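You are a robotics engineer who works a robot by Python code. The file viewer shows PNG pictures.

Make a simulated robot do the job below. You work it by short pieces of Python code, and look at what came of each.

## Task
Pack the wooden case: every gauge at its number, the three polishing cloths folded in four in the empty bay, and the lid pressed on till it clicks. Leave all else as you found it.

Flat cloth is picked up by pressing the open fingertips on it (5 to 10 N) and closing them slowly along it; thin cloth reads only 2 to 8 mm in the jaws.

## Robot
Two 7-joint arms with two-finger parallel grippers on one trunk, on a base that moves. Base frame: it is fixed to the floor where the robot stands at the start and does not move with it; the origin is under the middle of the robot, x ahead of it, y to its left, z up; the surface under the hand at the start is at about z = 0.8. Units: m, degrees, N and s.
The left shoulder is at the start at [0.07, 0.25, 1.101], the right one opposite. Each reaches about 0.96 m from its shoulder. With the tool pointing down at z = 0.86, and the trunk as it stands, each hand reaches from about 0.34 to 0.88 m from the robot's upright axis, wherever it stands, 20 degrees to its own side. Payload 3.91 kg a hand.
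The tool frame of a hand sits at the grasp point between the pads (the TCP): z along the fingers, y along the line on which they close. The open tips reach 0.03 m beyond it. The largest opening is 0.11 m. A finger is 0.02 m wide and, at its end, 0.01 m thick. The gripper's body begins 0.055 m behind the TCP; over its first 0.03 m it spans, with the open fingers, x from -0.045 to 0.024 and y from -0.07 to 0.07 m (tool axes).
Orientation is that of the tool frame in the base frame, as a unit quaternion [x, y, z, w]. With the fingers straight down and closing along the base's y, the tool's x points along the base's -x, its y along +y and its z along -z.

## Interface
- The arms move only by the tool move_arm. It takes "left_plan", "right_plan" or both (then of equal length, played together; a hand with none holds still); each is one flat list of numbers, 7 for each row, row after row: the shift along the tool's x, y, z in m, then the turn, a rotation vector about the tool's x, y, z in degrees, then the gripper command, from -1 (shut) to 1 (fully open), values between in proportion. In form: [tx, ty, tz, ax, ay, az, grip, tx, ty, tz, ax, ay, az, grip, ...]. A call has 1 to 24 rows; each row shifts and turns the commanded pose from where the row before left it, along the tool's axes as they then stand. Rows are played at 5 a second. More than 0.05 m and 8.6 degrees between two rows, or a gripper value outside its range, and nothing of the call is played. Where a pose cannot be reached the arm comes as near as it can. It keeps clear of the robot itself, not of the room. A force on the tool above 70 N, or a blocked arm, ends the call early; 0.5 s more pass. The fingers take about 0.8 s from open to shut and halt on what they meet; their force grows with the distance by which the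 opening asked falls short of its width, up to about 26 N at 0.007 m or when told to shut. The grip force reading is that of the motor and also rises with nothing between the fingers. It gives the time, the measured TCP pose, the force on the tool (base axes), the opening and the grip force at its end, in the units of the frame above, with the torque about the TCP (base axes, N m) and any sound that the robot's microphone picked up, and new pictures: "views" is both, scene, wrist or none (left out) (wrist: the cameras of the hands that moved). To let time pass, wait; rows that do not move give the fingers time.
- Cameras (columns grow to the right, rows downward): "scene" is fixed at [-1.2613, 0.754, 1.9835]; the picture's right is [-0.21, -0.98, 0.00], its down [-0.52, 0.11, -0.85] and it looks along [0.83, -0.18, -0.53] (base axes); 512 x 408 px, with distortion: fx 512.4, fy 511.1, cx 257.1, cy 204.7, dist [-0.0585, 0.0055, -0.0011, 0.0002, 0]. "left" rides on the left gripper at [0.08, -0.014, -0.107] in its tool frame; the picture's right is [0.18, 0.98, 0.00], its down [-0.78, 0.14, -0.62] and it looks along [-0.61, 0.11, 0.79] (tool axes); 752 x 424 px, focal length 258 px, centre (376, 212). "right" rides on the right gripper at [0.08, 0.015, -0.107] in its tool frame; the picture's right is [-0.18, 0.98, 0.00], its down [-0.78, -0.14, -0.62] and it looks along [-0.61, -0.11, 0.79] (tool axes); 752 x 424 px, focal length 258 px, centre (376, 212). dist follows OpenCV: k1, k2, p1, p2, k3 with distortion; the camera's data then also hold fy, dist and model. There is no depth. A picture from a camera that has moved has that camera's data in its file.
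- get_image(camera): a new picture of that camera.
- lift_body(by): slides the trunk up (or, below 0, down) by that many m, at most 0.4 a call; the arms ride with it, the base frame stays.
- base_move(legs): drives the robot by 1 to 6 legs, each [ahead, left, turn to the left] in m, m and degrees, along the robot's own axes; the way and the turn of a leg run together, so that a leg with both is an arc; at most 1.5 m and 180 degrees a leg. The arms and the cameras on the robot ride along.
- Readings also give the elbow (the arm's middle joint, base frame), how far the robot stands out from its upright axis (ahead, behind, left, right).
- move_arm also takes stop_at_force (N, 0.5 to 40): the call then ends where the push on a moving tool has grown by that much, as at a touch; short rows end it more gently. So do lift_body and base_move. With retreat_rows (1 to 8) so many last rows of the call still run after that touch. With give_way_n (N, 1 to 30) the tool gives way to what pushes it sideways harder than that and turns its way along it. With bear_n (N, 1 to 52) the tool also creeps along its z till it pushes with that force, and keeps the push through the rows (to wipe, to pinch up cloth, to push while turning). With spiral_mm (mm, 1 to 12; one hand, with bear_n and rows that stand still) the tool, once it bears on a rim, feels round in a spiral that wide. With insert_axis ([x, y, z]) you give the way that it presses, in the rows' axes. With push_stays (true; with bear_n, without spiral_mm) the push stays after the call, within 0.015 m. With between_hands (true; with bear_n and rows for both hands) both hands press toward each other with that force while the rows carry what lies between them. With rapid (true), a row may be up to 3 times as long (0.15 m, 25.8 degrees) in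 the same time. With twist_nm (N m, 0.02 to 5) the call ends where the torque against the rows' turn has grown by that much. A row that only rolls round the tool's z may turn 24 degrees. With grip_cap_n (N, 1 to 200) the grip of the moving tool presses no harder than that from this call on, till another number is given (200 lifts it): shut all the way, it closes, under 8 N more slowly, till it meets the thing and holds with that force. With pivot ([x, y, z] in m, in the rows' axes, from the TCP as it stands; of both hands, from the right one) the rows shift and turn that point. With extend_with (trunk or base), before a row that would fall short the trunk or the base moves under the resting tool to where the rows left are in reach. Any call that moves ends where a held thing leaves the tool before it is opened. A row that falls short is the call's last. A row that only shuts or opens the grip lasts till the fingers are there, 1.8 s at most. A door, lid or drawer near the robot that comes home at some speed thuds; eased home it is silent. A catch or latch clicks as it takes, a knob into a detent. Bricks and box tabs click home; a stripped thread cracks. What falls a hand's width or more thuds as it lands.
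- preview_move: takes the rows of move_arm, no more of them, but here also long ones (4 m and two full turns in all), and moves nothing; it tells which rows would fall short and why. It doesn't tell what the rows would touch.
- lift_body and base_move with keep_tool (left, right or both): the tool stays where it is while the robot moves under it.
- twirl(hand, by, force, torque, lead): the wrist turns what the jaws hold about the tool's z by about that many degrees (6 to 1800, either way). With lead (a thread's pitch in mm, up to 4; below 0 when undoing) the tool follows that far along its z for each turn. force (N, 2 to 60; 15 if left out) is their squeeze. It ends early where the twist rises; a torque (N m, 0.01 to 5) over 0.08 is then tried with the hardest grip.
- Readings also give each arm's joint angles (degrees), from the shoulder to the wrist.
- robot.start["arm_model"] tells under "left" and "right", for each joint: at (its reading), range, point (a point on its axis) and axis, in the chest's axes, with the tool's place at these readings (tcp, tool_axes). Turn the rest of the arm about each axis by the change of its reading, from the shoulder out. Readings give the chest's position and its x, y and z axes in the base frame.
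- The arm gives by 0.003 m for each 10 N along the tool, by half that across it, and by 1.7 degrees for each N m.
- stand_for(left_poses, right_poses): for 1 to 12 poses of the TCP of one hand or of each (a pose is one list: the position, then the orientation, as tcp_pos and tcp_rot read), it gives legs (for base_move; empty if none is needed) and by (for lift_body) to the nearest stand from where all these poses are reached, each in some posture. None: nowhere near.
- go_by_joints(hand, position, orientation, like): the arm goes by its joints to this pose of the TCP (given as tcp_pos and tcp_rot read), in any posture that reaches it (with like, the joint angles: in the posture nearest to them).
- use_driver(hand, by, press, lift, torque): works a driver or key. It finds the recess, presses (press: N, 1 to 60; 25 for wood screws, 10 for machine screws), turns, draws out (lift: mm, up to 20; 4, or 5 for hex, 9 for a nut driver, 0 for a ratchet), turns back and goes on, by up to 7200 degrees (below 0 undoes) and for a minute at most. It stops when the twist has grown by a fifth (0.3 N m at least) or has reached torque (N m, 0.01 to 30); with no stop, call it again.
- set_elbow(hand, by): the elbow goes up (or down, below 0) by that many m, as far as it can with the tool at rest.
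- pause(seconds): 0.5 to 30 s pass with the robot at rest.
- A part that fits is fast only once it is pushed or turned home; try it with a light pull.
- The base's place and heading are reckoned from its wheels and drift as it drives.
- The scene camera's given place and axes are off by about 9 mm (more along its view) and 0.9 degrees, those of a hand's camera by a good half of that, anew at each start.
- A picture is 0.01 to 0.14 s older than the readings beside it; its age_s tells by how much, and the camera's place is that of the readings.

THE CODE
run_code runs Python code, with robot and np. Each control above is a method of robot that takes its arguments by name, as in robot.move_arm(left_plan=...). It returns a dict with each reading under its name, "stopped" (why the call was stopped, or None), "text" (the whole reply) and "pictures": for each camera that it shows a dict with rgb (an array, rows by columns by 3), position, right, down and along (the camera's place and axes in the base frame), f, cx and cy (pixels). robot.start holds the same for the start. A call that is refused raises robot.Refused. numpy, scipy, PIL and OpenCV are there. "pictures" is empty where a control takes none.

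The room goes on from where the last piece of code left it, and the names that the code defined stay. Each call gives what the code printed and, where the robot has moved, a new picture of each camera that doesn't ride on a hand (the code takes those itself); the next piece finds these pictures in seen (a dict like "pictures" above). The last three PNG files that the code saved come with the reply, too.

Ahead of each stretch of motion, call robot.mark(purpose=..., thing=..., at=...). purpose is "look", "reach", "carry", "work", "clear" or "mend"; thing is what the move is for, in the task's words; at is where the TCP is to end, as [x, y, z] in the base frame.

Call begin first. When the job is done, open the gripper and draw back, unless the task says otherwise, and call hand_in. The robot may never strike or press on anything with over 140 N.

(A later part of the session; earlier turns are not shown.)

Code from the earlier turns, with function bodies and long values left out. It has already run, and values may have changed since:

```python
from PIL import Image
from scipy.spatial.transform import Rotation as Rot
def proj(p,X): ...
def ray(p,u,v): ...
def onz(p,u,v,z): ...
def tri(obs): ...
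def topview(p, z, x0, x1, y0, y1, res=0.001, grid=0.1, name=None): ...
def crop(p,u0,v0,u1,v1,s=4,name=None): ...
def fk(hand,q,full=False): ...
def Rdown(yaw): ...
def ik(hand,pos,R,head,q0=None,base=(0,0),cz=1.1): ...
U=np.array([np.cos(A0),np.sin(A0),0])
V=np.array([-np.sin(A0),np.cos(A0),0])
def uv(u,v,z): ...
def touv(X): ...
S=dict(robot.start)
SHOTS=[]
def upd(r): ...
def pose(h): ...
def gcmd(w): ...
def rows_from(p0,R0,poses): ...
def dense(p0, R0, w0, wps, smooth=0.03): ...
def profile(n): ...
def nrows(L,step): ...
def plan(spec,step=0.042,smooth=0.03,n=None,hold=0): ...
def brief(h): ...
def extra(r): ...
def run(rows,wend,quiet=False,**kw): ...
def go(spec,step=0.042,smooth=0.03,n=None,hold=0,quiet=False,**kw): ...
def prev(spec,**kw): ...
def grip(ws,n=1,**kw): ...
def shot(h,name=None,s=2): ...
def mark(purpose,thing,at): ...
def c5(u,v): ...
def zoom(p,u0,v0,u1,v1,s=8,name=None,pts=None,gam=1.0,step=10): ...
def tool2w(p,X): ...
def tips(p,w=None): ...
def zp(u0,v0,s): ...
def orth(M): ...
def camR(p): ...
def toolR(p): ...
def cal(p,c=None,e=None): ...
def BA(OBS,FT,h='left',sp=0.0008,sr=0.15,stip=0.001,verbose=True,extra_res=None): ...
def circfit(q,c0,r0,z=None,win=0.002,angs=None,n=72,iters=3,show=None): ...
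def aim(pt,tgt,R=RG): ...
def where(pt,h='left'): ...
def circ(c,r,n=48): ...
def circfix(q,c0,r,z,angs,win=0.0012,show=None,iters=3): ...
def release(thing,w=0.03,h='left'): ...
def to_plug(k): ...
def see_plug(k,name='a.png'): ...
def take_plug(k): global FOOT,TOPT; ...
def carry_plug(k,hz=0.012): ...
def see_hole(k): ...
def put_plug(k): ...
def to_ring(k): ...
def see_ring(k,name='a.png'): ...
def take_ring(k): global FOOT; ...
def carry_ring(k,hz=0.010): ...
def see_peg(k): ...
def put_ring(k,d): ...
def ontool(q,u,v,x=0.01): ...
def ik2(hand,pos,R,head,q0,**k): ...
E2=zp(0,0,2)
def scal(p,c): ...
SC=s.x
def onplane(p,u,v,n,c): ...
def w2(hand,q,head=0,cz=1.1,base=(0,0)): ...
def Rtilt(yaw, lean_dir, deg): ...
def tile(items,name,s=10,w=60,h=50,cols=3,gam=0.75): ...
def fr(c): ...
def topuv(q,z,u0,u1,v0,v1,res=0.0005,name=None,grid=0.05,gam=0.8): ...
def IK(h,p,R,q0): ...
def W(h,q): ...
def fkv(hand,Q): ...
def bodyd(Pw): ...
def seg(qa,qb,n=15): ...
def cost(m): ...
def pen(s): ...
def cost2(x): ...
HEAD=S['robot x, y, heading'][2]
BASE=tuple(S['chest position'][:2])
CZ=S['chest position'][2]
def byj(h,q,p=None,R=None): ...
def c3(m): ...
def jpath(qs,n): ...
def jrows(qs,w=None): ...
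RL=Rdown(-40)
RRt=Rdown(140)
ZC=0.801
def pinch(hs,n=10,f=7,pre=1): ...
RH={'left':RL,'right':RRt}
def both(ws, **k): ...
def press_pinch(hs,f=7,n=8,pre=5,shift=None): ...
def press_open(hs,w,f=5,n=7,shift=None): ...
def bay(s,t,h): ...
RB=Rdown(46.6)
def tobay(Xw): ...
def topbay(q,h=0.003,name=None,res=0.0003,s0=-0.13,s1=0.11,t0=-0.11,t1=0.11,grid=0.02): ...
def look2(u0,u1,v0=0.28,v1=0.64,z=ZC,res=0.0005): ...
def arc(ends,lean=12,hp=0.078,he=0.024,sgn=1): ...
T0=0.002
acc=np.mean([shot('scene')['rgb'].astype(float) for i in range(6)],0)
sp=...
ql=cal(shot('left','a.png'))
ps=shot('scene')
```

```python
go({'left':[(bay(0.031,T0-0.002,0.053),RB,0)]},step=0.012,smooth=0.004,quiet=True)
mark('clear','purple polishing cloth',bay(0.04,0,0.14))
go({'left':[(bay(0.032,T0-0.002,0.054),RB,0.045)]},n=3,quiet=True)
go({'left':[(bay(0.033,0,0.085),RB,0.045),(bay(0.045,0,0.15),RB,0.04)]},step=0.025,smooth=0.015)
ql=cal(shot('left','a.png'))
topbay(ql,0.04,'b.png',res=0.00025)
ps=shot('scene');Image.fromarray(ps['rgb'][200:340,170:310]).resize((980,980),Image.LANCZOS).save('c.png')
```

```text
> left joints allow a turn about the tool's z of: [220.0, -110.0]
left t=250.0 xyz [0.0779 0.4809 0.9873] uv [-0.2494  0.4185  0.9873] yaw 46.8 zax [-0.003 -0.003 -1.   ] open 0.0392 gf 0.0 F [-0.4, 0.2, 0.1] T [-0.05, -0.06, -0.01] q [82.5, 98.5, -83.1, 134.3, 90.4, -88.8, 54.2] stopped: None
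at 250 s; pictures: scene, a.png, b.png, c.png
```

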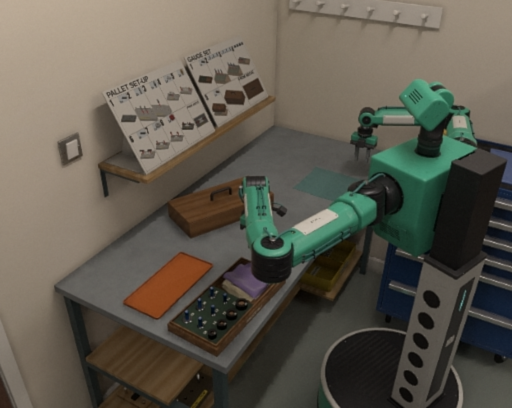

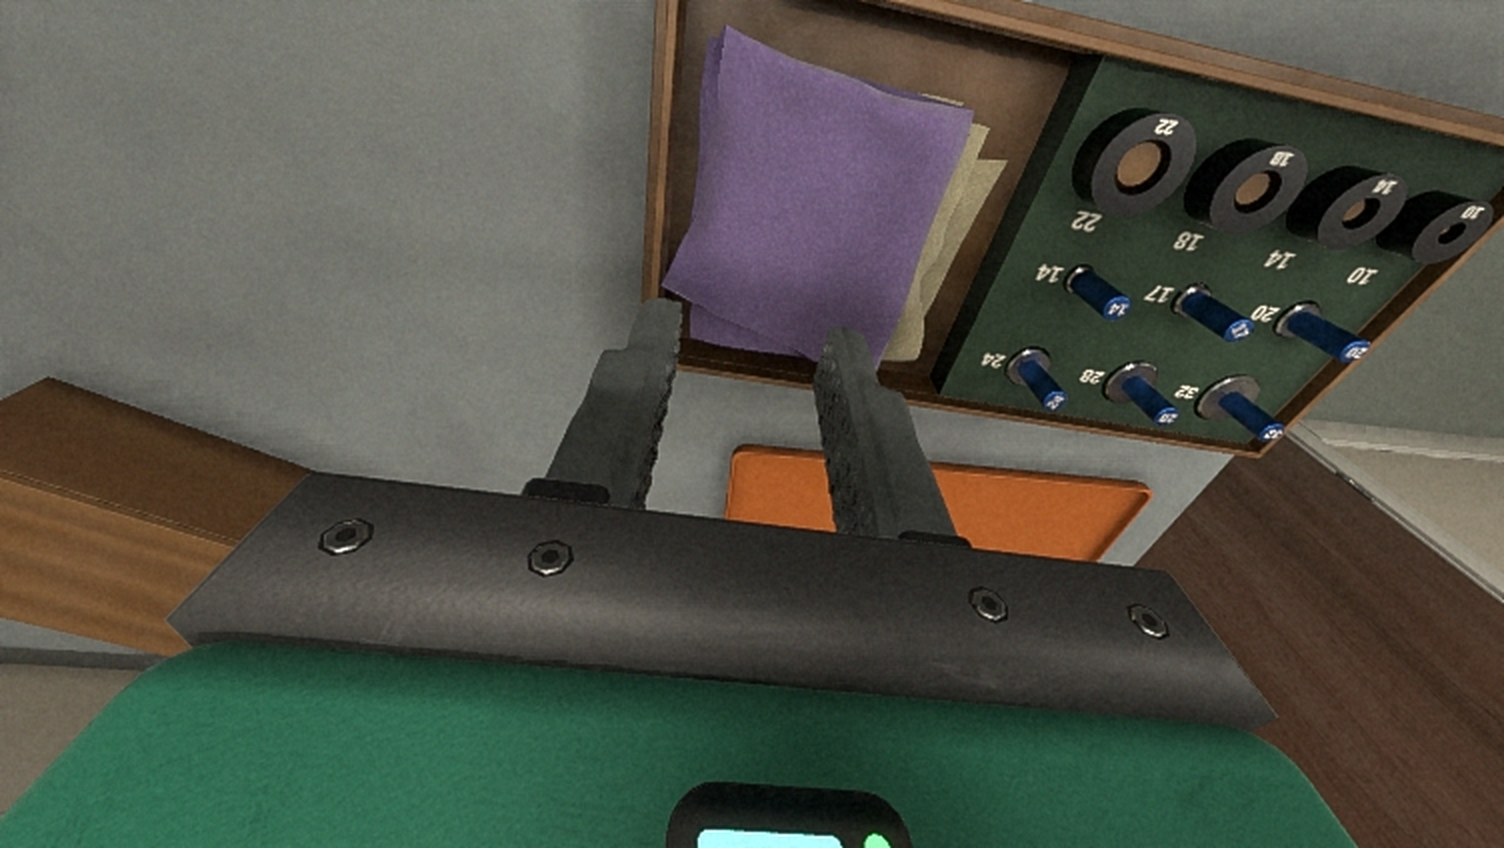

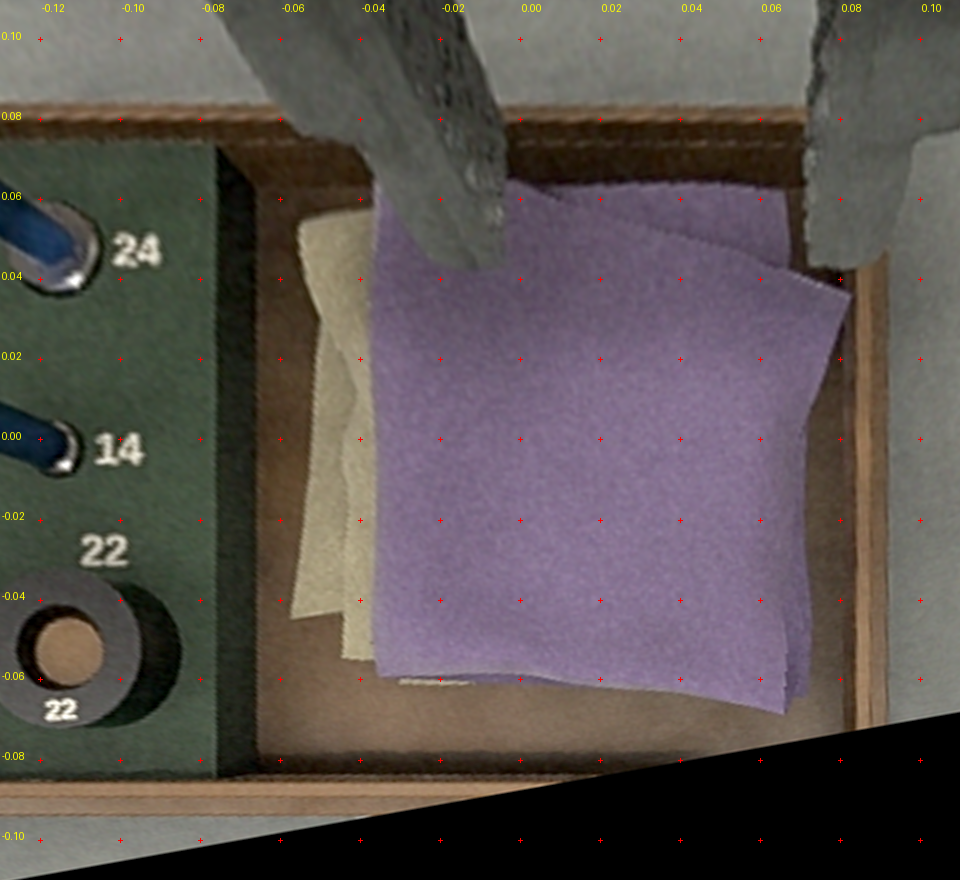

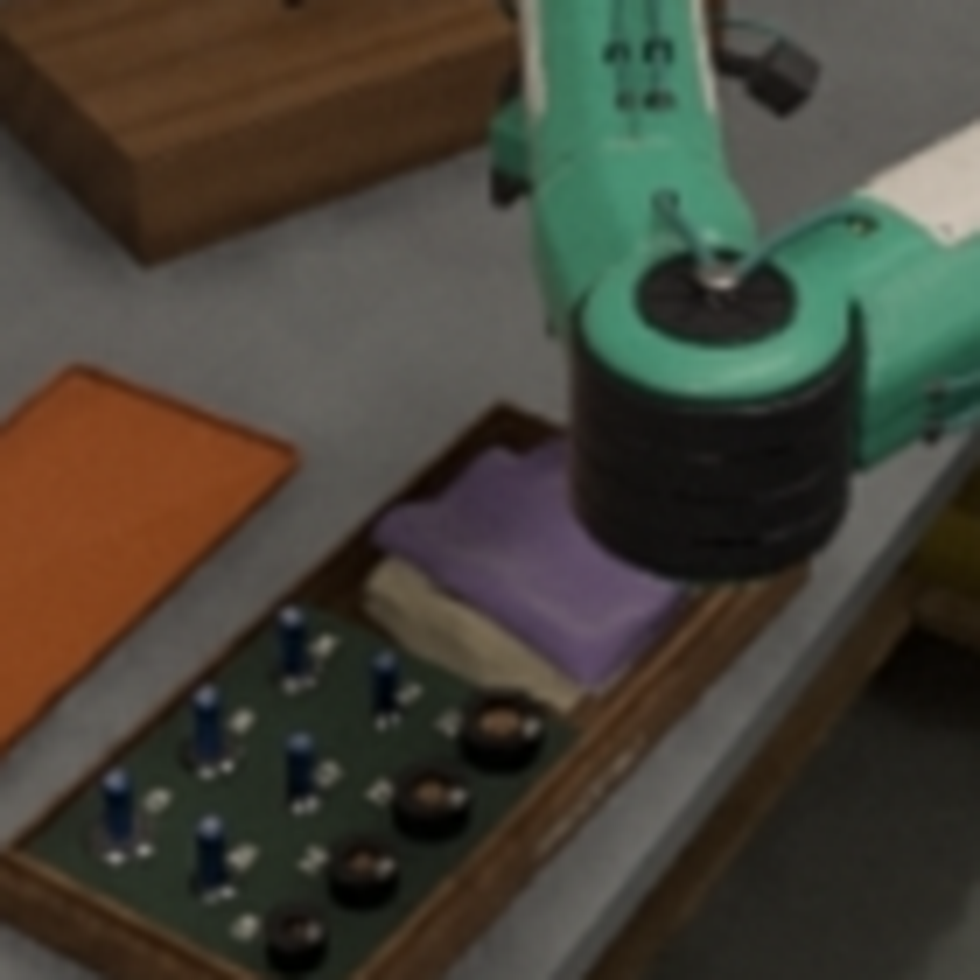

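```python
qA=ql
spec={'left':[(uv(-0.10,0.40,0.99),Rdown(25),0.036),(uv(0.408,0.356,0.90),RL,0.036)],'right':[(uv(0.613,0.347,0.90),RRt,0.036)]}
prev(spec)
prev({'left':[(uv(-0.10,0.40,0.99),Rdown(25),0.036),(uv(0.408,0.356,0.90),RL,0.036),(uv(0.408,0.356,0.83),RL,0.036)]},step=0.1,smooth=0.0) if False else None
q=S['left_joint angles']
for P in [uv(0,0.39,0.96),uv(0.2,0.37,0.93),uv(0.408,0.356,0.90),uv(0.408,0.356,0.832),uv(0.41,0.45,0.90),uv(0.415,0.558,0.85)]:
    q,er=IK('left',P,RL,q);print(touv(P),np.round(q,1),round(er,4))
print([j['range'] for j in robot.start['arm_model']['left']['joints']] if 'joints' in robot.start['arm_model']['left'] else robot.start['arm_model']['left'].keys())
```

```text
every row is in reach
[-0.    0.39  0.96] [ 82.8  54.8 -87.7 133.2  84.7 -90.1  10. ] 0.0012
[0.2  0.37 0.93] [ 81.   22.4 -89.8 112.1  81.3 -90.1  21.4] 0.0009
[0.408 0.356 0.9  ] [ 79.5  -7.4 -90.9  74.2  80.1 -87.6  13.6] 0.0018
[0.408 0.356 0.832] [ 74.5  -8.2 -94.8  70.7  76.5 -82.6  12.1] 0.0002
[0.41 0.45 0.9 ] [ 80.5  -6.8 -89.9  60.8  81.3 -86.5  -0.5] 0.0007
[0.415 0.558 0.85 ] [ 77.7 -16.1 -89.8  26.6  81.6 -81.1 -24.9] 0.005
dict_keys(['at', 'range', 'point', 'axis', 'slides', 'tcp', 'tool_axes'])
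at 250 s; pictures: scene
```

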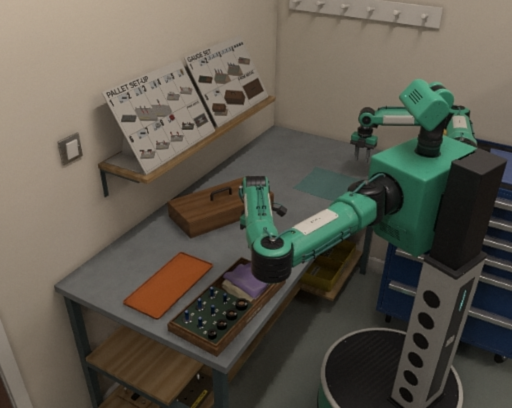

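```python
print(robot.start['arm_model']['left']['range'])
print(HEAD,CZ,BASE, S['robot x, y, heading'], S['chest position'])
def Rl(h,deg): return Rot.from_rotvec(-U*np.radians(deg)).as_matrix()@RH[h]
for dU,dV,dh in [(0,0,0),(0.06,0.0,0),(0.08,0.02,0),(0.1,0.03,0),(0.1,0.03,5),(0,0.03,-10),(0.06,0.03,-5)]:
    B_=np.array(BASE,float).copy();B_[:2]+=(dU*U+dV*V)[:2];out=[]
    q=np.array([79.5,-7.4,-90.9,74.2,80.1,-87.6,13.6])
    for P,R in [(uv(0.408,0.356,0.832),RL),(uv(0.415,0.558,0.824)-0.03*Rl('left',12)[:,2],Rl('left',12))]:
        q,er=ik('left',P,R,HEAD+dh,q,B_,CZ);out.append((q[1].round(),q[3].round(),round(er,3)))
    q=np.array([80.6,110.3,-83.0,126.4,91.5,-86.7,34.7])
    for P,R in [(bay(-0.07,0,0.14),RB),(bay(-0.105,0,0.06),Rdown(-43.4))]:
        q,er=ik('left',P,R,HEAD+dh,q,B_,CZ);out.append((q[1].round(),q[3].round(),round(er,3)))
    q=np.array(S['right_joint angles'])
    for P,R in [(uv(0.613,0.347,0.832),RRt),(uv(0.62,0.548,0.824)-0.03*Rl('right',12)[:,2],Rl('right',12))]:
        q,er=ik('right',P,R,HEAD+dh,q,B_,CZ);out.append((q[1].round(),q[3].round(),round(er,3)))
    print((dU,dV,dh),[tuple(float(x) for x in o) for o in out])
```

```text
[[-66.0, 170.0], [-23.0, 147.0], [-147.0, 147.0], [2.0, 144.0], [-164.0, 164.0], [-115.0, 115.0], [-172.0, 172.0]]
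28.3 1.1789 (-0.0096, -0.0748) [-0.0154, -0.076, 28.3] [-0.0103, -0.0763, 1.1785]
(0, 0, 0) [(-8.0, 71.0, 0.0), (-23.0, 7.0, 14.137), (111.0, 125.0, 0.0), (111.0, 120.0, 0.003), (57.0, 92.0, 0.0), (6.0, 6.0, 0.957)]
(0.06, 0.0, 0) [(1.0, 84.0, 0.001), (-6.0, 36.0, 0.005), (116.0, 119.0, 0.0), (114.0, 113.0, 0.003), (55.0, 99.0, 0.0), (15.0, 33.0, 0.008)]
(0.08, 0.02, 0) [(3.0, 90.0, 0.001), (0.0, 49.0, 0.003), (120.0, 120.0, 0.001), (118.0, 114.0, 0.003), (56.0, 104.0, 0.001), (20.0, 46.0, 0.005)]
(0.1, 0.03, 0) [(5.0, 95.0, 0.001), (5.0, 57.0, 0.003), (122.0, 119.0, 0.001), (120.0, 112.0, 0.003), (56.0, 107.0, 0.001), (22.0, 53.0, 0.004)]
(0.1, 0.03, 5) [(-1.0, 91.0, 0.001), (-4.0, 49.0, 0.003), (114.0, 118.0, 0.001), (112.0, 112.0, 0.003), (63.0, 111.0, 0.001), (31.0, 60.0, 0.003)]
(0, 0.03, -10) [(3.0, 84.0, 0.001), (3.0, 46.0, 0.003), (133.0, 131.0, 0.001), (131.0, 125.0, 0.003), (45.0, 88.0, 0.0), (-4.0, 6.0, 15.095)]
(0.06, 0.03, -5) [(5.0, 91.0, 0.001), (6.0, 55.0, 0.003), (128.0, 124.0, 0.001), (126.0, 118.0, 0.003), (51.0, 99.0, 0.0), (12.0, 37.0, 0.006)]
at 250 s; pictures: none, as the robot has not moved
```

```python
ps=shot('scene');sq=scal(ps,SC)
print('bench far right corner',touv(onz(sq,(822/3,378/3),0.8)))
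B_=np.array(BASE,float)+(0.09*U+0.02*V)[:2]
q=np.array(S['right_joint angles'])
for P,R in [(uv(0.613,0.347,0.93),RRt),(uv(0.613,0.347,0.832),RRt),(uv(0.62,0.548,0.824)-0.03*Rl('right',12)[:,2],Rl('right',12))]:
    q,er=ik('right',P,R,HEAD,q,B_,CZ);pts=w2('right',q,HEAD,CZ,B_)[2]
    print(np.round(q),[touv(x).round(2) for x in pts[1:6]])
acc=np.mean([shot('scene')['rgb'].astype(float) for i in range(4)],0)
Image.fromarray(np.clip(255*((acc[80:300,330:512]/255.)**0.7),0,255).astype(np.uint8)).resize((182*5,220*5),Image.LANCZOS).save('a.png')
first=[p for p in SHOTS if p['cam']=='scene'][0]
Image.fromarray(np.clip(255*((first['rgb'][80:300,330:512]/255.)**0.7),0,255).astype(np.uint8)).resize((182*5,220*5),Image.LANCZOS).save('b.png')
```

```text
Traceback (most recent call last):
  File "code104", line 3, in <module>
    print('bench far right corner',touv(onz(sq,(822/3,378/3),0.8)))
                                        ~~~^^^^^^^^^^^^^^^^^^^^^^
TypeError: onz() missing 1 required positional argument: 'z'
at 250 s; pictures: none, as the robot has not moved
```

```python
print('bench far right corner',touv(onz(sq,822/3,378/3,0.8)))
B_=np.array(BASE,float)+(0.09*U+0.02*V)[:2]
q=np.array(S['right_joint angles'])
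for P,R in [(uv(0.613,0.347,0.93),RRt),(uv(0.613,0.347,0.832),RRt),(uv(0.62,0.548,0.824)-0.03*Rl('right',12)[:,2],Rl('right',12))]:
    q,er=ik('right',P,R,HEAD,q,B_,CZ);pts=w2('right',q,HEAD,CZ,B_)[2]
    print(np.round(q),[touv(x).round(2) for x in pts[1:6]])
acc=np.mean([shot('scene')['rgb'].astype(float) for i in range(4)],0)
Image.fromarray(np.clip(255*((acc[80:300,330:512]/255.)**0.7),0,255).astype(np.uint8)).resize((182*5,220*5),Image.LANCZOS).save('a.png')
first=robot.start['pictures']['scene']
Image.fromarray(np.clip(255*((first['rgb'][80:300,330:512]/255.)**0.7),0,255).astype(np.uint8)).resize((182*5,220*5),Image.LANCZOS).save('b.png')
```

```text
bench far right corner [0.9592 0.9683 0.8   ]
[ 86.  58. -94. 109.  85. -84. -60.] [array([ 0.39, -0.07,  1.18]), array([ 0.51, -0.05,  1.17]), array([0.78, 0.02, 1.16]), array([0.74, 0.13, 1.15]), array([0.61, 0.35, 1.12])]
[ 77.  55. -98. 105.  78. -75. -60.] [array([ 0.39, -0.07,  1.18]), array([ 0.51, -0.05,  1.16]), array([0.77, 0.03, 1.12]), array([0.73, 0.14, 1.09]), array([0.61, 0.35, 1.02])]
[ 80.  20. -93.  48.  89. -91. -84.] [array([ 0.39, -0.07,  1.18]), array([0.47, 0.01, 1.16]), array([0.64, 0.23, 1.11]), array([0.65, 0.35, 1.09]), array([0.62, 0.59, 1.04])]
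at 250 s; pictures: a.png, b.png
```

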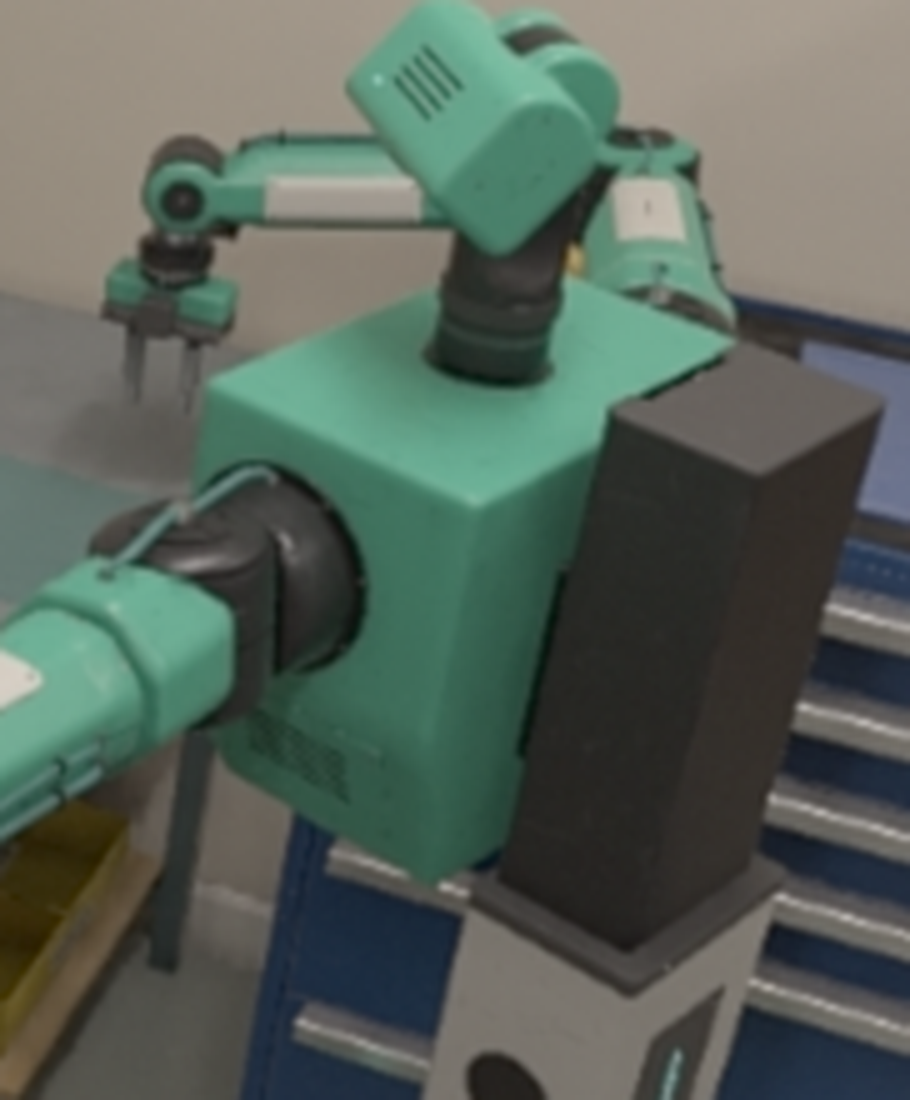

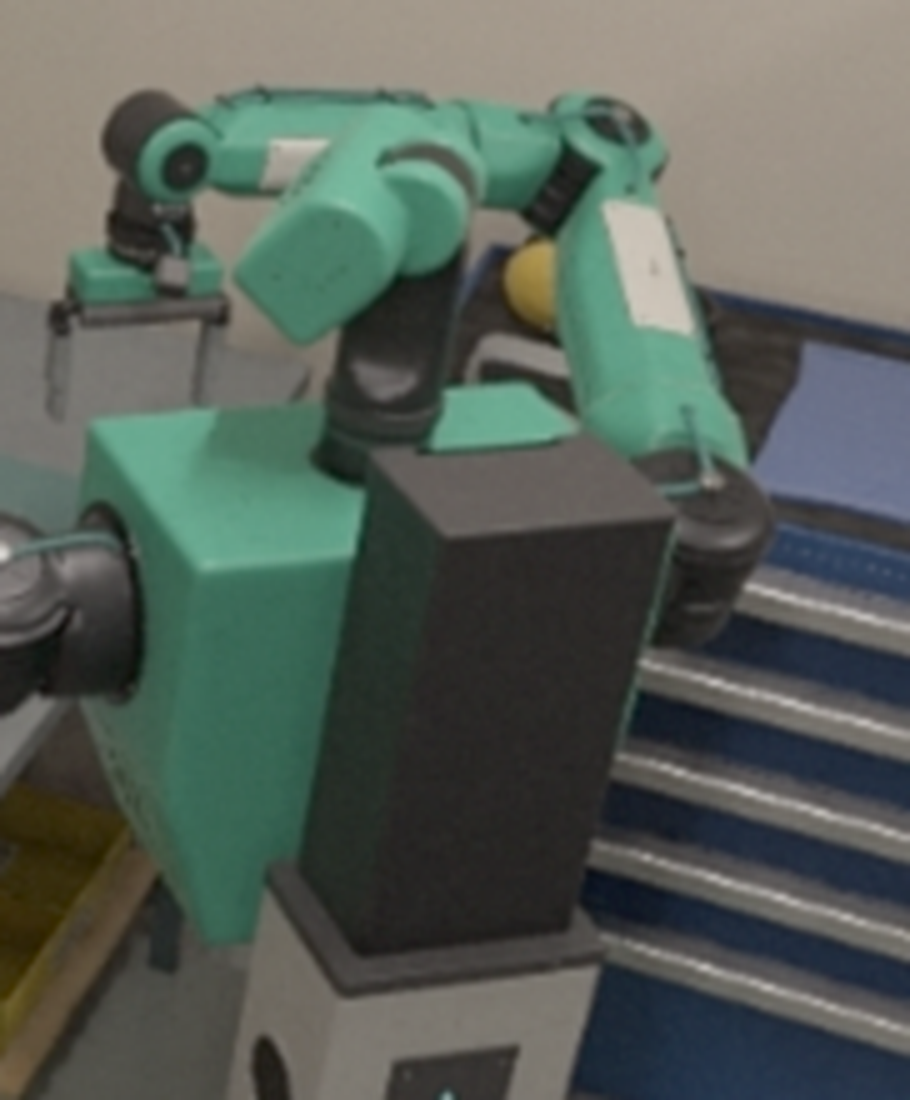

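```python
f_=zp(330,80,5)
for nm,(x,y),z in [('ball c',(545,287),1.0),('ball top',(545,240),1.04),('grey',(480,350),0.98),('grey2',(565,365),0.98),('cab far corner',(495,248),0.96)]:
    print(nm,touv(onz(sq,*f_(x,y),z)).round(3))
print(touv(np.array(S['right_elbow'])))
# older scene shots that show the cabinet
ims=[p for p in SHOTS if p['cam']=='scene']
print(len(ims))
sel=ims[::max(1,len(ims)//8)][:8]
T=Image.new('RGB',(4*400,2*360))
for i,p in enumerate(sel):
    T.paste(Image.fromarray(np.clip(255*((p['rgb'][110:200,405:505]/255.)**0.7),0,255).astype(np.uint8)).resize((400,360),Image.LANCZOS),((i%4)*400,(i//4)*360))
T.save('a.png')
```

```text
ball c [0.837 0.062 1.   ]
ball top [0.849 0.073 1.04 ]
grey [0.716 0.089 0.98 ]
grey2 [0.726 0.017 0.98 ]
cab far corner [0.997 0.138 0.96 ]
[ 0.6909 -0.0144  1.163 ]
24
at 250 s; pictures: a.png
```

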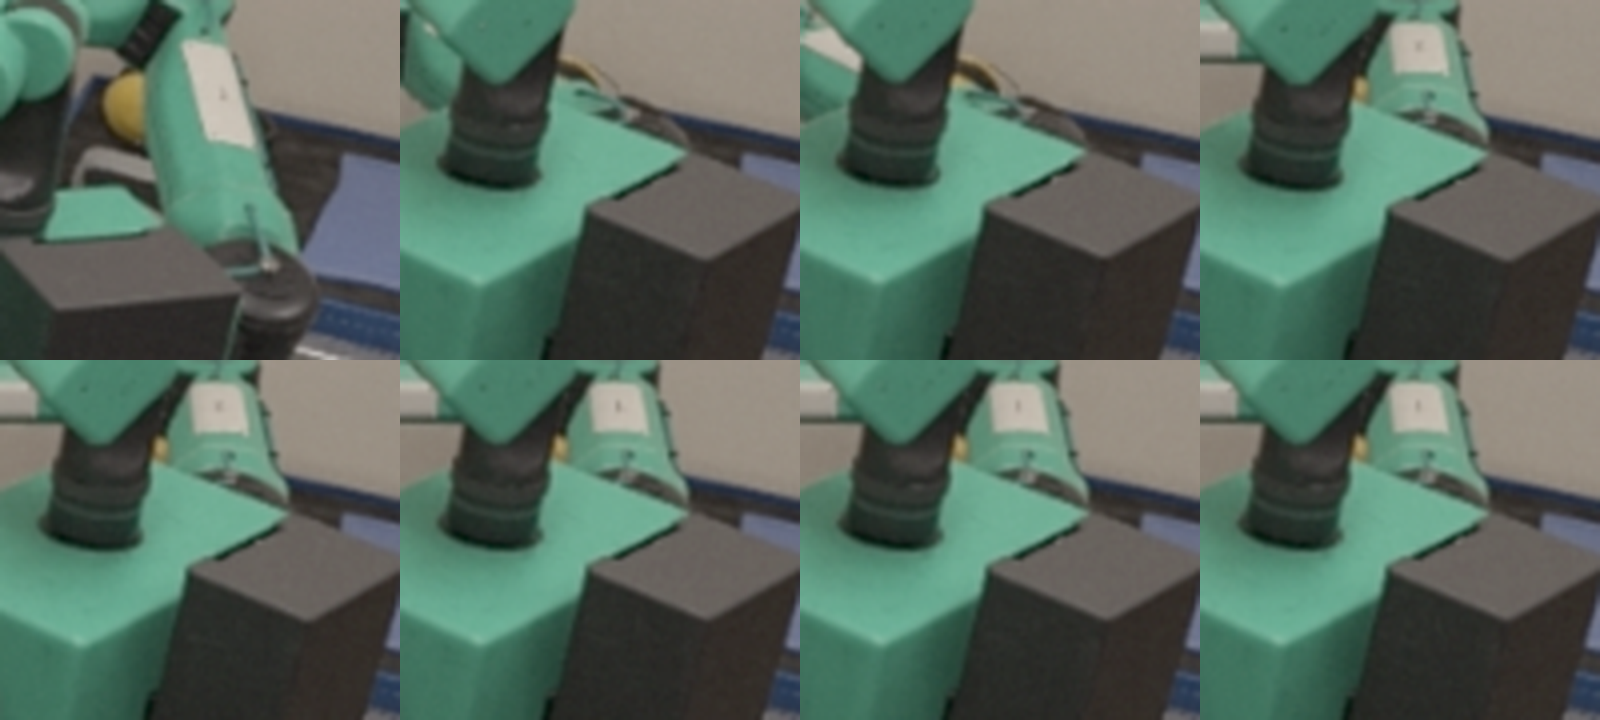

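```python
mark('reach','green polishing cloth',uv(0.613,0.347,0.93))
r=upd(robot.set_elbow(hand='right',by=0.08));print(S['right_elbow'],r['stopped'])
d_=0.085*U+0.025*V;hd=np.radians(S['robot x, y, heading'][2])
leg=[float(d_[0]*np.cos(hd)+d_[1]*np.sin(hd)),float(-d_[0]*np.sin(hd)+d_[1]*np.cos(hd)),0.0]
r=upd(robot.base_move(legs=[leg],keep_tool='right'));print(r['text'])
HEAD=S['robot x, y, heading'][2];BASE=tuple(S['chest position'][:2]);CZ=S['chest position'][2]
brief('left');brief('right');print(touv(np.array(S['right_elbow'])))
qB=cal(shot('left','a.png'))
```

```text
[0.524, -0.437, 1.2402] None
clock: 253.6
left_tcp_pos: [0.1569, 0.4468, 0.9873]
left_tcp_rot: [-0.399, 0.917, -0.001, -0.002]
left_wrist_force: [0.2, 0.1, 0.1]
left_wrist_torque: [-0.03, 0.03, 0.0]
left_opening: 0.0392
left_grip_force: 0.1
left_joint angles: [84.0, 98.6, -84.3, 134.3, 90.5, -89.3, 54.2]
left_elbow: [-0.2149, 0.472, 1.183]
right_tcp_pos: [0.6916, -0.123, 0.9312]
right_tcp_rot: [0.94, -0.341, 0.0, 0.002]
right_wrist_force: [0.2, 0.0, 0.1]
right_wrist_torque: [-0.02, 0.01, 0.0]
right_opening: 0.0376
right_grip_force: 0.0
right_joint angles: [108.9, 54.6, -122.9, 109.7, 94.7, -70.4, -60.3]
right_elbow: [0.607, -0.463, 1.2468]
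trunk travel left (down, up): [-0.612, 0.328]
robot x, y, heading: [0.0669, -0.1094, 28.7]
stands out: [0.61, 0.29, 0.72, 0.65]
chest position: [0.0712, -0.1107, 1.1767]
chest axes: [[0.8783, 0.4781, -0.0028], [-0.4781, 0.8783, -0.0001], [0.0024, 0.0014, 1.0]]
left t=253.6 xyz [0.1569 0.4468 0.9873] uv [-0.167   0.4431  0.9873] yaw 47.0 zax [-0.003 -0.003 -1.   ] open 0.0392 gf 0.1 F [0.2, 0.1, 0.1] T [-0.03, 0.03, 0.0] q [84.0, 98.6, -84.3, 134.3, 90.5, -89.3, 54.2] stopped: None
right t=253.6 xyz [ 0.6916 -0.123   0.9312] uv [0.6089 0.3503 0.9312] yaw 140.1 zax [-0.001 -0.004 -1.   ] open 0.0376 gf 0.0 F [0.2, 0.0, 0.1] T [-0.02, 0.01, 0.0] q [108.9, 54.6, -122.9, 109.7, 94.7, -70.4, -60.3] stopped: None
[0.7626 0.0355 1.2468]
at 254 s; pictures: scene, a.png
```

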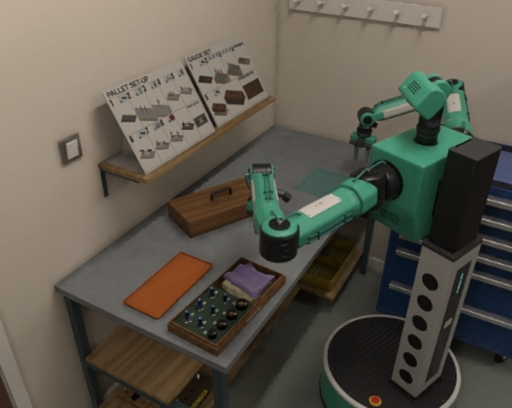

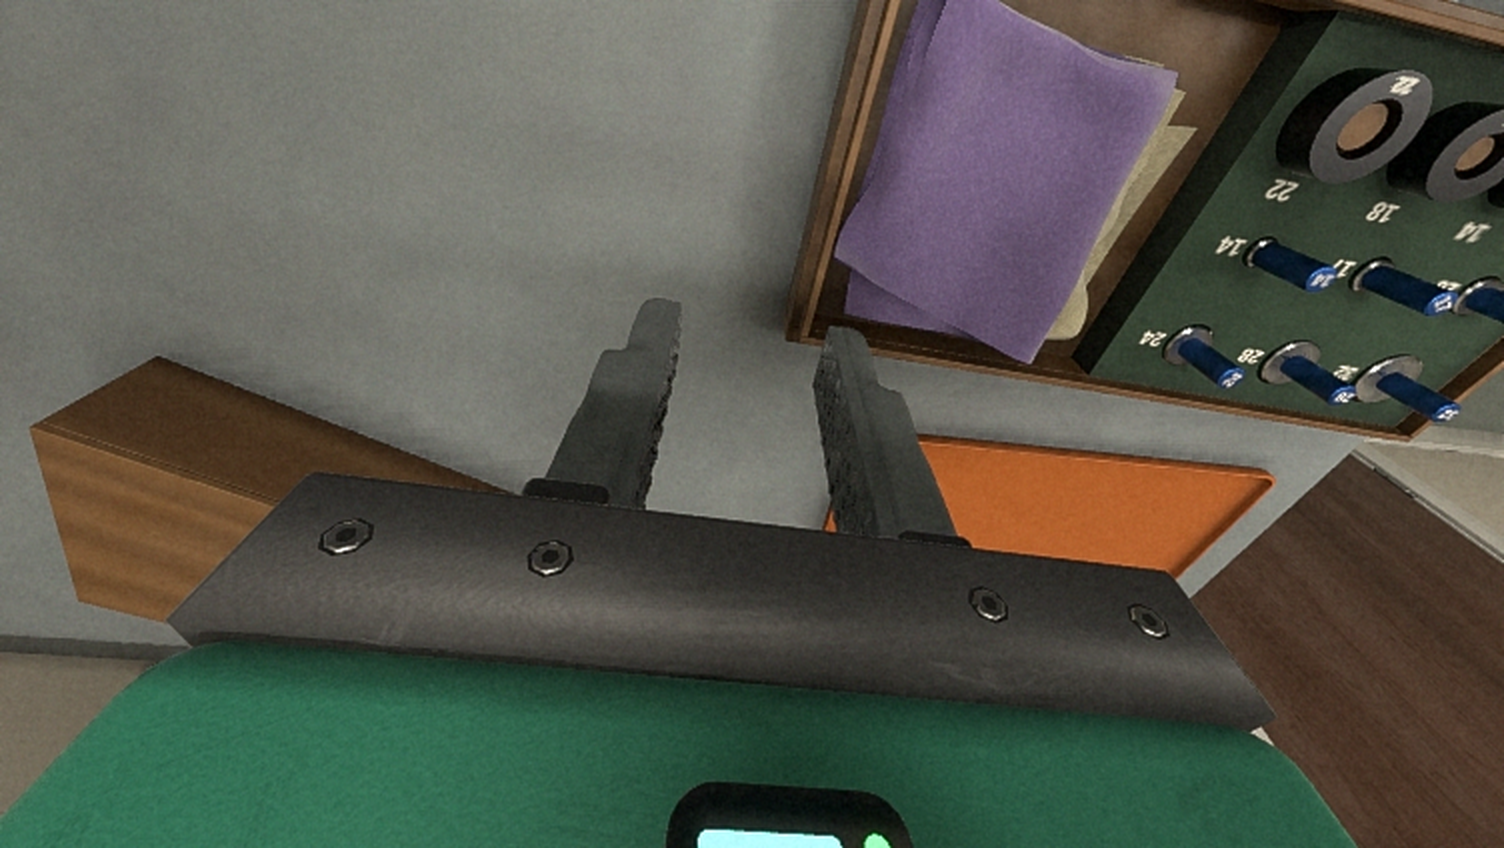

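```python
for nm,a_,b_ in [('far-right',(664,287),(836,254)),('near-left',(973,110),(1176,72)),('far-right low',(690,339),(846,316)),('yellow corner',(1007,160),(1196,126)),('plug14',(1119,306),(1321,277))]:
    X,er=tri([(qA,*E2(*a_)),(qB,*E2(*b_))]);print(nm,tobay(X).round(4),np.round(er,4))
topbay(qB,0.03,'c.png',res=0.0003)
spec={'left':[(uv(0.0,0.41,0.98),Rdown(20),0.036),(uv(0.408,0.356,0.90),RL,0.036)],'right':[(uv(0.613,0.347,0.90),RRt,0.036)]}
prev(spec)
mark('reach','green polishing cloth',uv(0.408,0.356,0.835))
go(spec)
print(touv(np.array(S['right_elbow'])))
pl=cal(shot('left','a.png'));pr=cal(shot('right'))
w=800
im=Image.new('RGB',(2*w,720));im.paste(topuv(pl,ZC,0.31,0.71,0.28,0.64),(0,0));im.paste(topuv(pr,ZC,0.31,0.71,0.28,0.64),(w,0));im.save('b.png')
```

```text
far-right [0.0822 0.0385 0.0344] [0.0009 0.0009]
near-left [-0.0472 -0.0576  0.0079] [0. 0.]
far-right low [0.0664 0.0712 0.0264] [0.0004 0.0004]
yellow corner [-0.0749 -0.0407  0.0021] [0.0002 0.0002]
plug14 [-0.1293  0.0015  0.0571] [0. 0.]
every row is in reach
   > left joints allow a turn about the tool's z of: [190.0, -160.0]
   > right joints allow a turn about the tool's z of: [230.0, -110.0]
left t=257.8 xyz [0.5406 0.011  0.8996] uv [0.4071 0.3559 0.8996] yaw -40.1 zax [-0.003  0.003 -1.   ] open 0.0362 gf 0.0 F [-0.1, 0.1, 0.1] T [-0.03, -0.02, -0.01] q [80.5, 3.3, -92.5, 95.2, 80.1, -88.1, 23.6] stopped: None
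right t=257.8 xyz [ 0.6931 -0.1281  0.8998] uv [0.6133 0.3474 0.8998] yaw 140.1 zax [-0.001 -0.004 -1.   ] open 0.0376 gf 0.0 F [0.0, 0.4, 0.1] T [-0.07, -0.02, 0.01] q [105.9, 54.6, -123.7, 109.2, 92.0, -67.7, -60.0] stopped: None
[0.764 0.038 1.233]
at 258 s; pictures: scene, c.png, a.png, b.png
```

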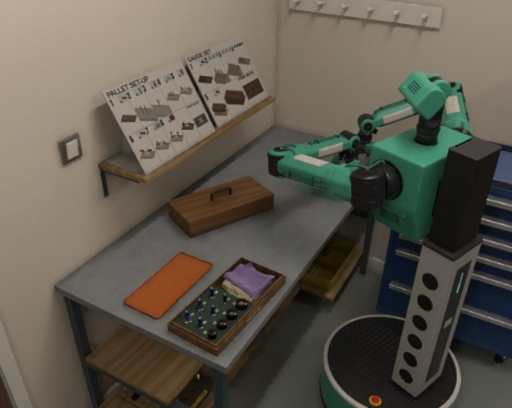

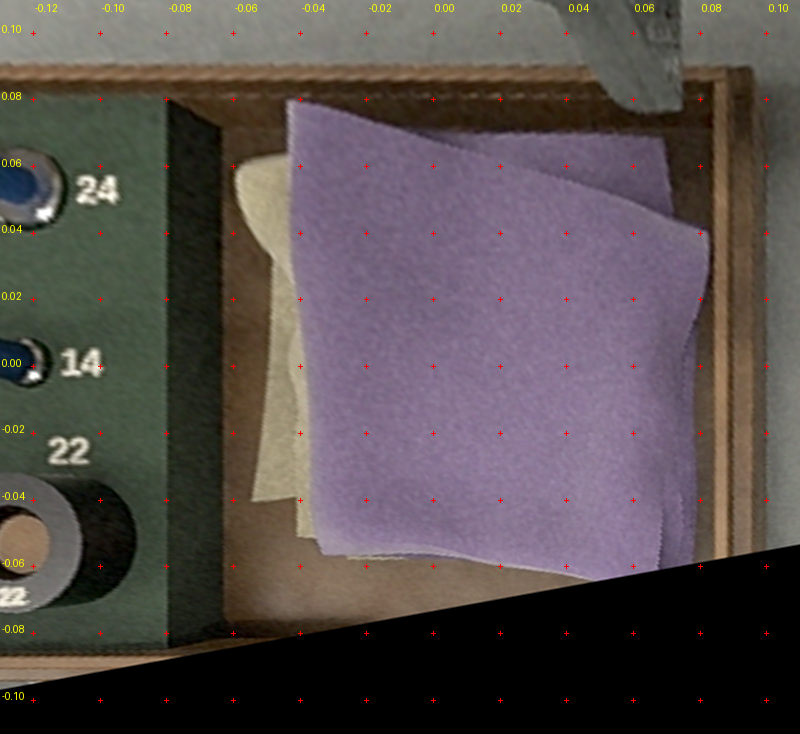

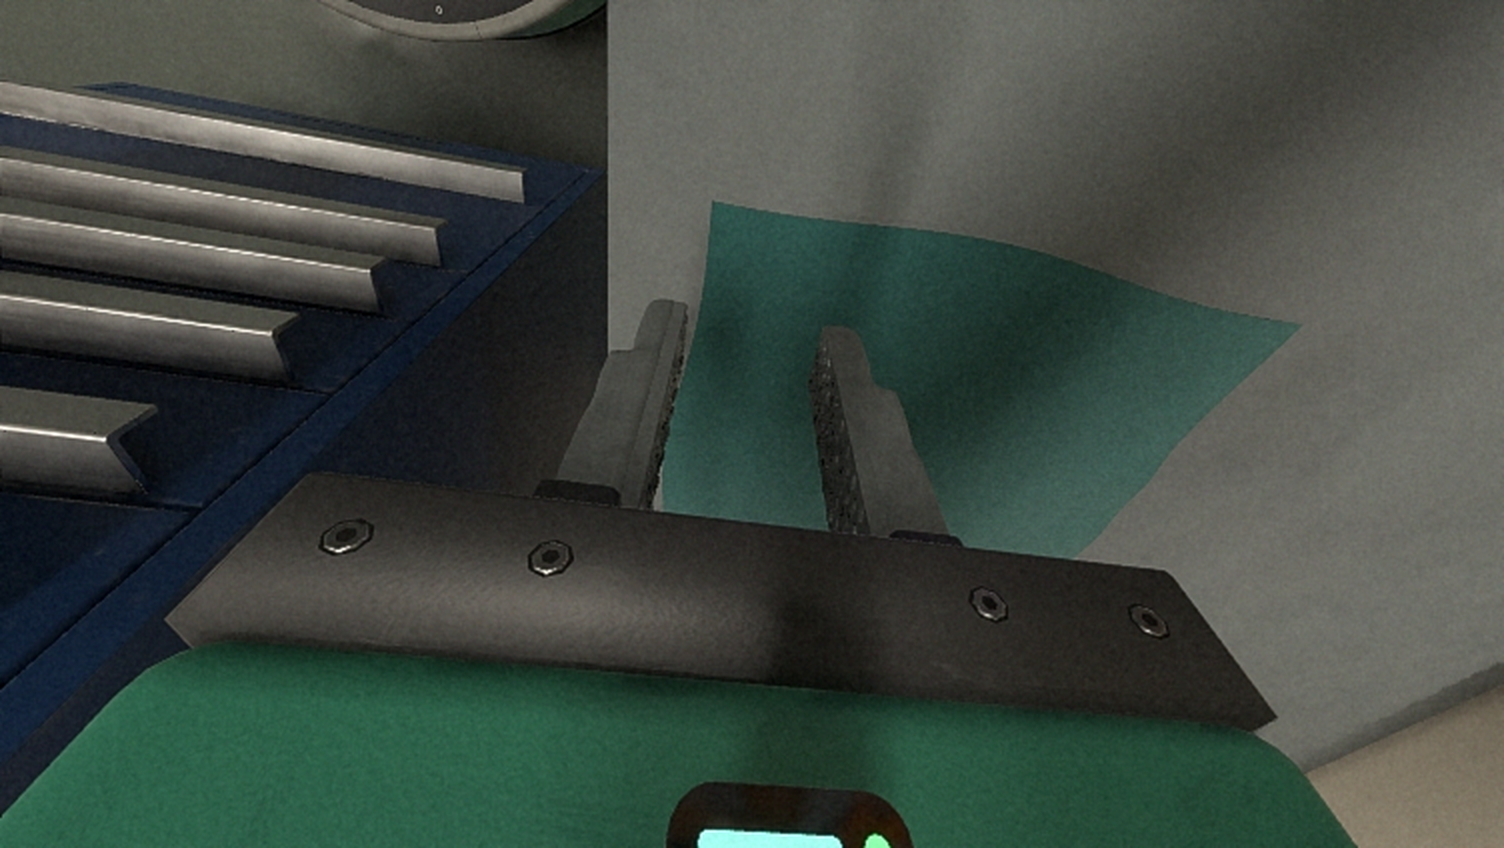

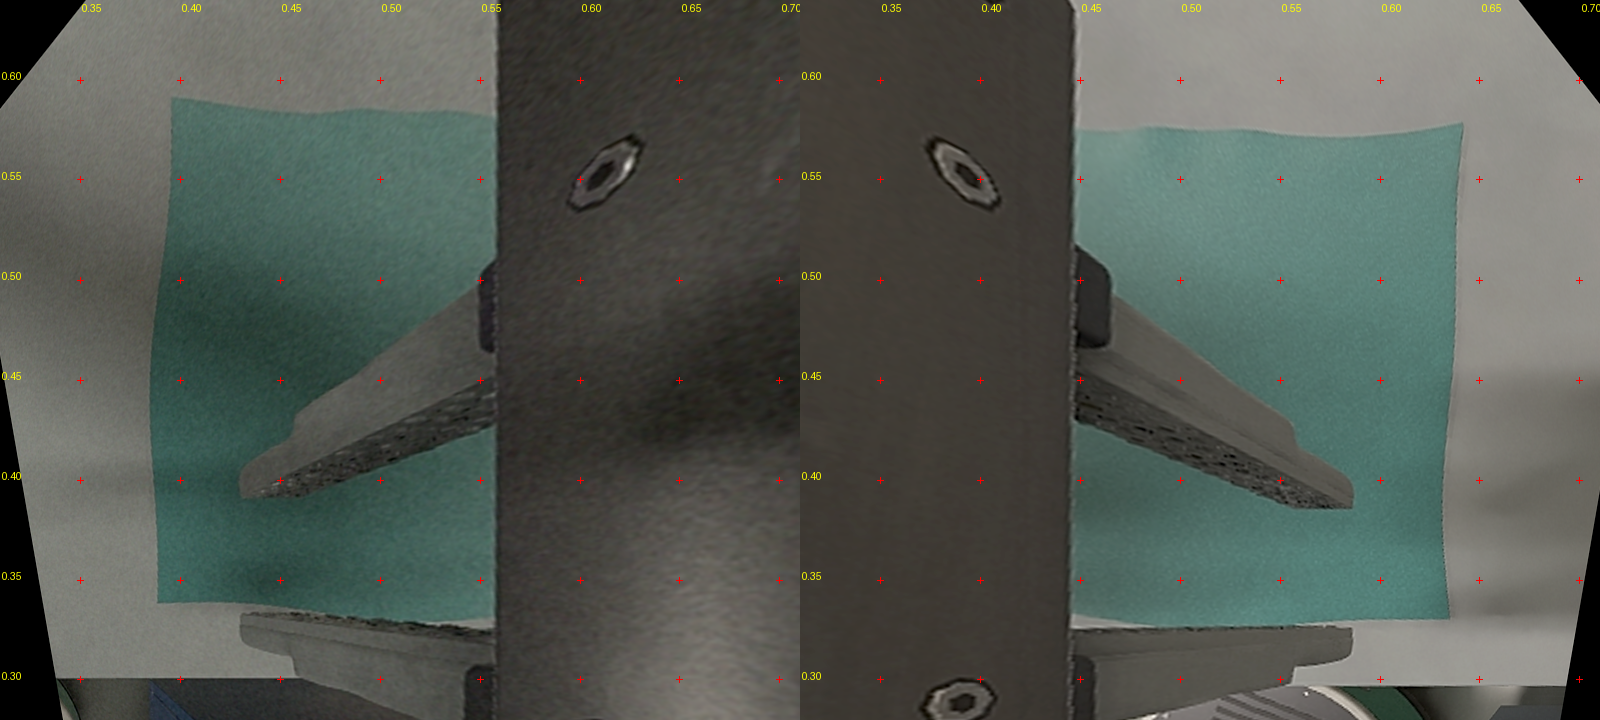

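```python
go({'left':[(uv(0.410,0.354,0.838),RL,0.036)],'right':[(uv(0.614,0.3455,0.837),RRt,0.036)]},step=0.025)
mark('work','green polishing cloth',uv(0.417,0.558,0.855))
press_pinch(['left','right'],f=7,n=8,shift={h:0.016*V for h in ['left','right']})
print(touv(np.array(S['right_elbow'])))
pl=cal(shot('left','a.png'));pr=cal(shot('right','b.png'))
ends={'left':uv(0.417,0.558,0.8),'right':uv(0.6205,0.5455,0.8)}
prev(arc(ends),step=0.018,smooth=0.012,hold=1)
```

```text
> left joints allow a turn about the tool's z of: [190.0, -170.0]
   > right joints allow a turn about the tool's z of: [230.0, -110.0]
left t=259.1 xyz [0.5417 0.0075 0.8381] uv [0.4101 0.3539 0.8381] yaw -40.1 zax [ 0.003  0.003 -1.   ] open 0.0362 gf 0.1 F [-0.2, 0.2, 0.2] T [-0.03, -0.03, -0.01] q [75.9, 2.5, -96.7, 92.2, 75.0, -83.4, 22.8] stopped: None
right t=259.1 xyz [ 0.6926 -0.1304  0.837 ] uv [0.6144 0.3453 0.837 ] yaw 140.0 zax [ 0.001  0.004 -1.   ] open 0.0376 gf 0.1 F [-0.3, 0.2, -0.1] T [-0.03, -0.05, 0.01] q [97.0, 53.9, -122.4, 106.7, 85.8, -62.9, -58.8] stopped: None
   > left_mean force: [-2.25, -1.46, 7.34]
   > right_mean force: [-2.13, -1.62, 7.14]
   > left joints allow a turn about the tool's z of: [190.0, -170.0]
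   > right joints allow a turn about the tool's z of: [230.0, -110.0]
left t=262.2 xyz [0.5512 0.0185 0.831 ] uv [0.4104 0.3685 0.831 ] yaw -40.0 zax [ 0.002 -0.005 -1.   ] open 0.0022 gf 7.0 F [-2.2, -1.4, 7.2] T [-0.01, 0.02, 0.02] q [75.2, 3.2, -96.5, 90.1, 75.0, -82.5, 20.1] stopped: None
right t=262.2 xyz [ 0.7021 -0.1189  0.8293] uv [0.6143 0.3602 0.8293] yaw 140.2 zax [ 0.007  0.008 -1.   ] open 0.0022 gf 12.1 F [-2.0, -1.5, 6.9] T [-0.12, 0.03, 0.01] q [95.4, 51.8, -121.5, 103.6, 86.2, -62.2, -59.7] stopped: None
[0.7609 0.0626 1.192 ]
every row is in reach
at 262 s; pictures: scene, a.png, b.png
```

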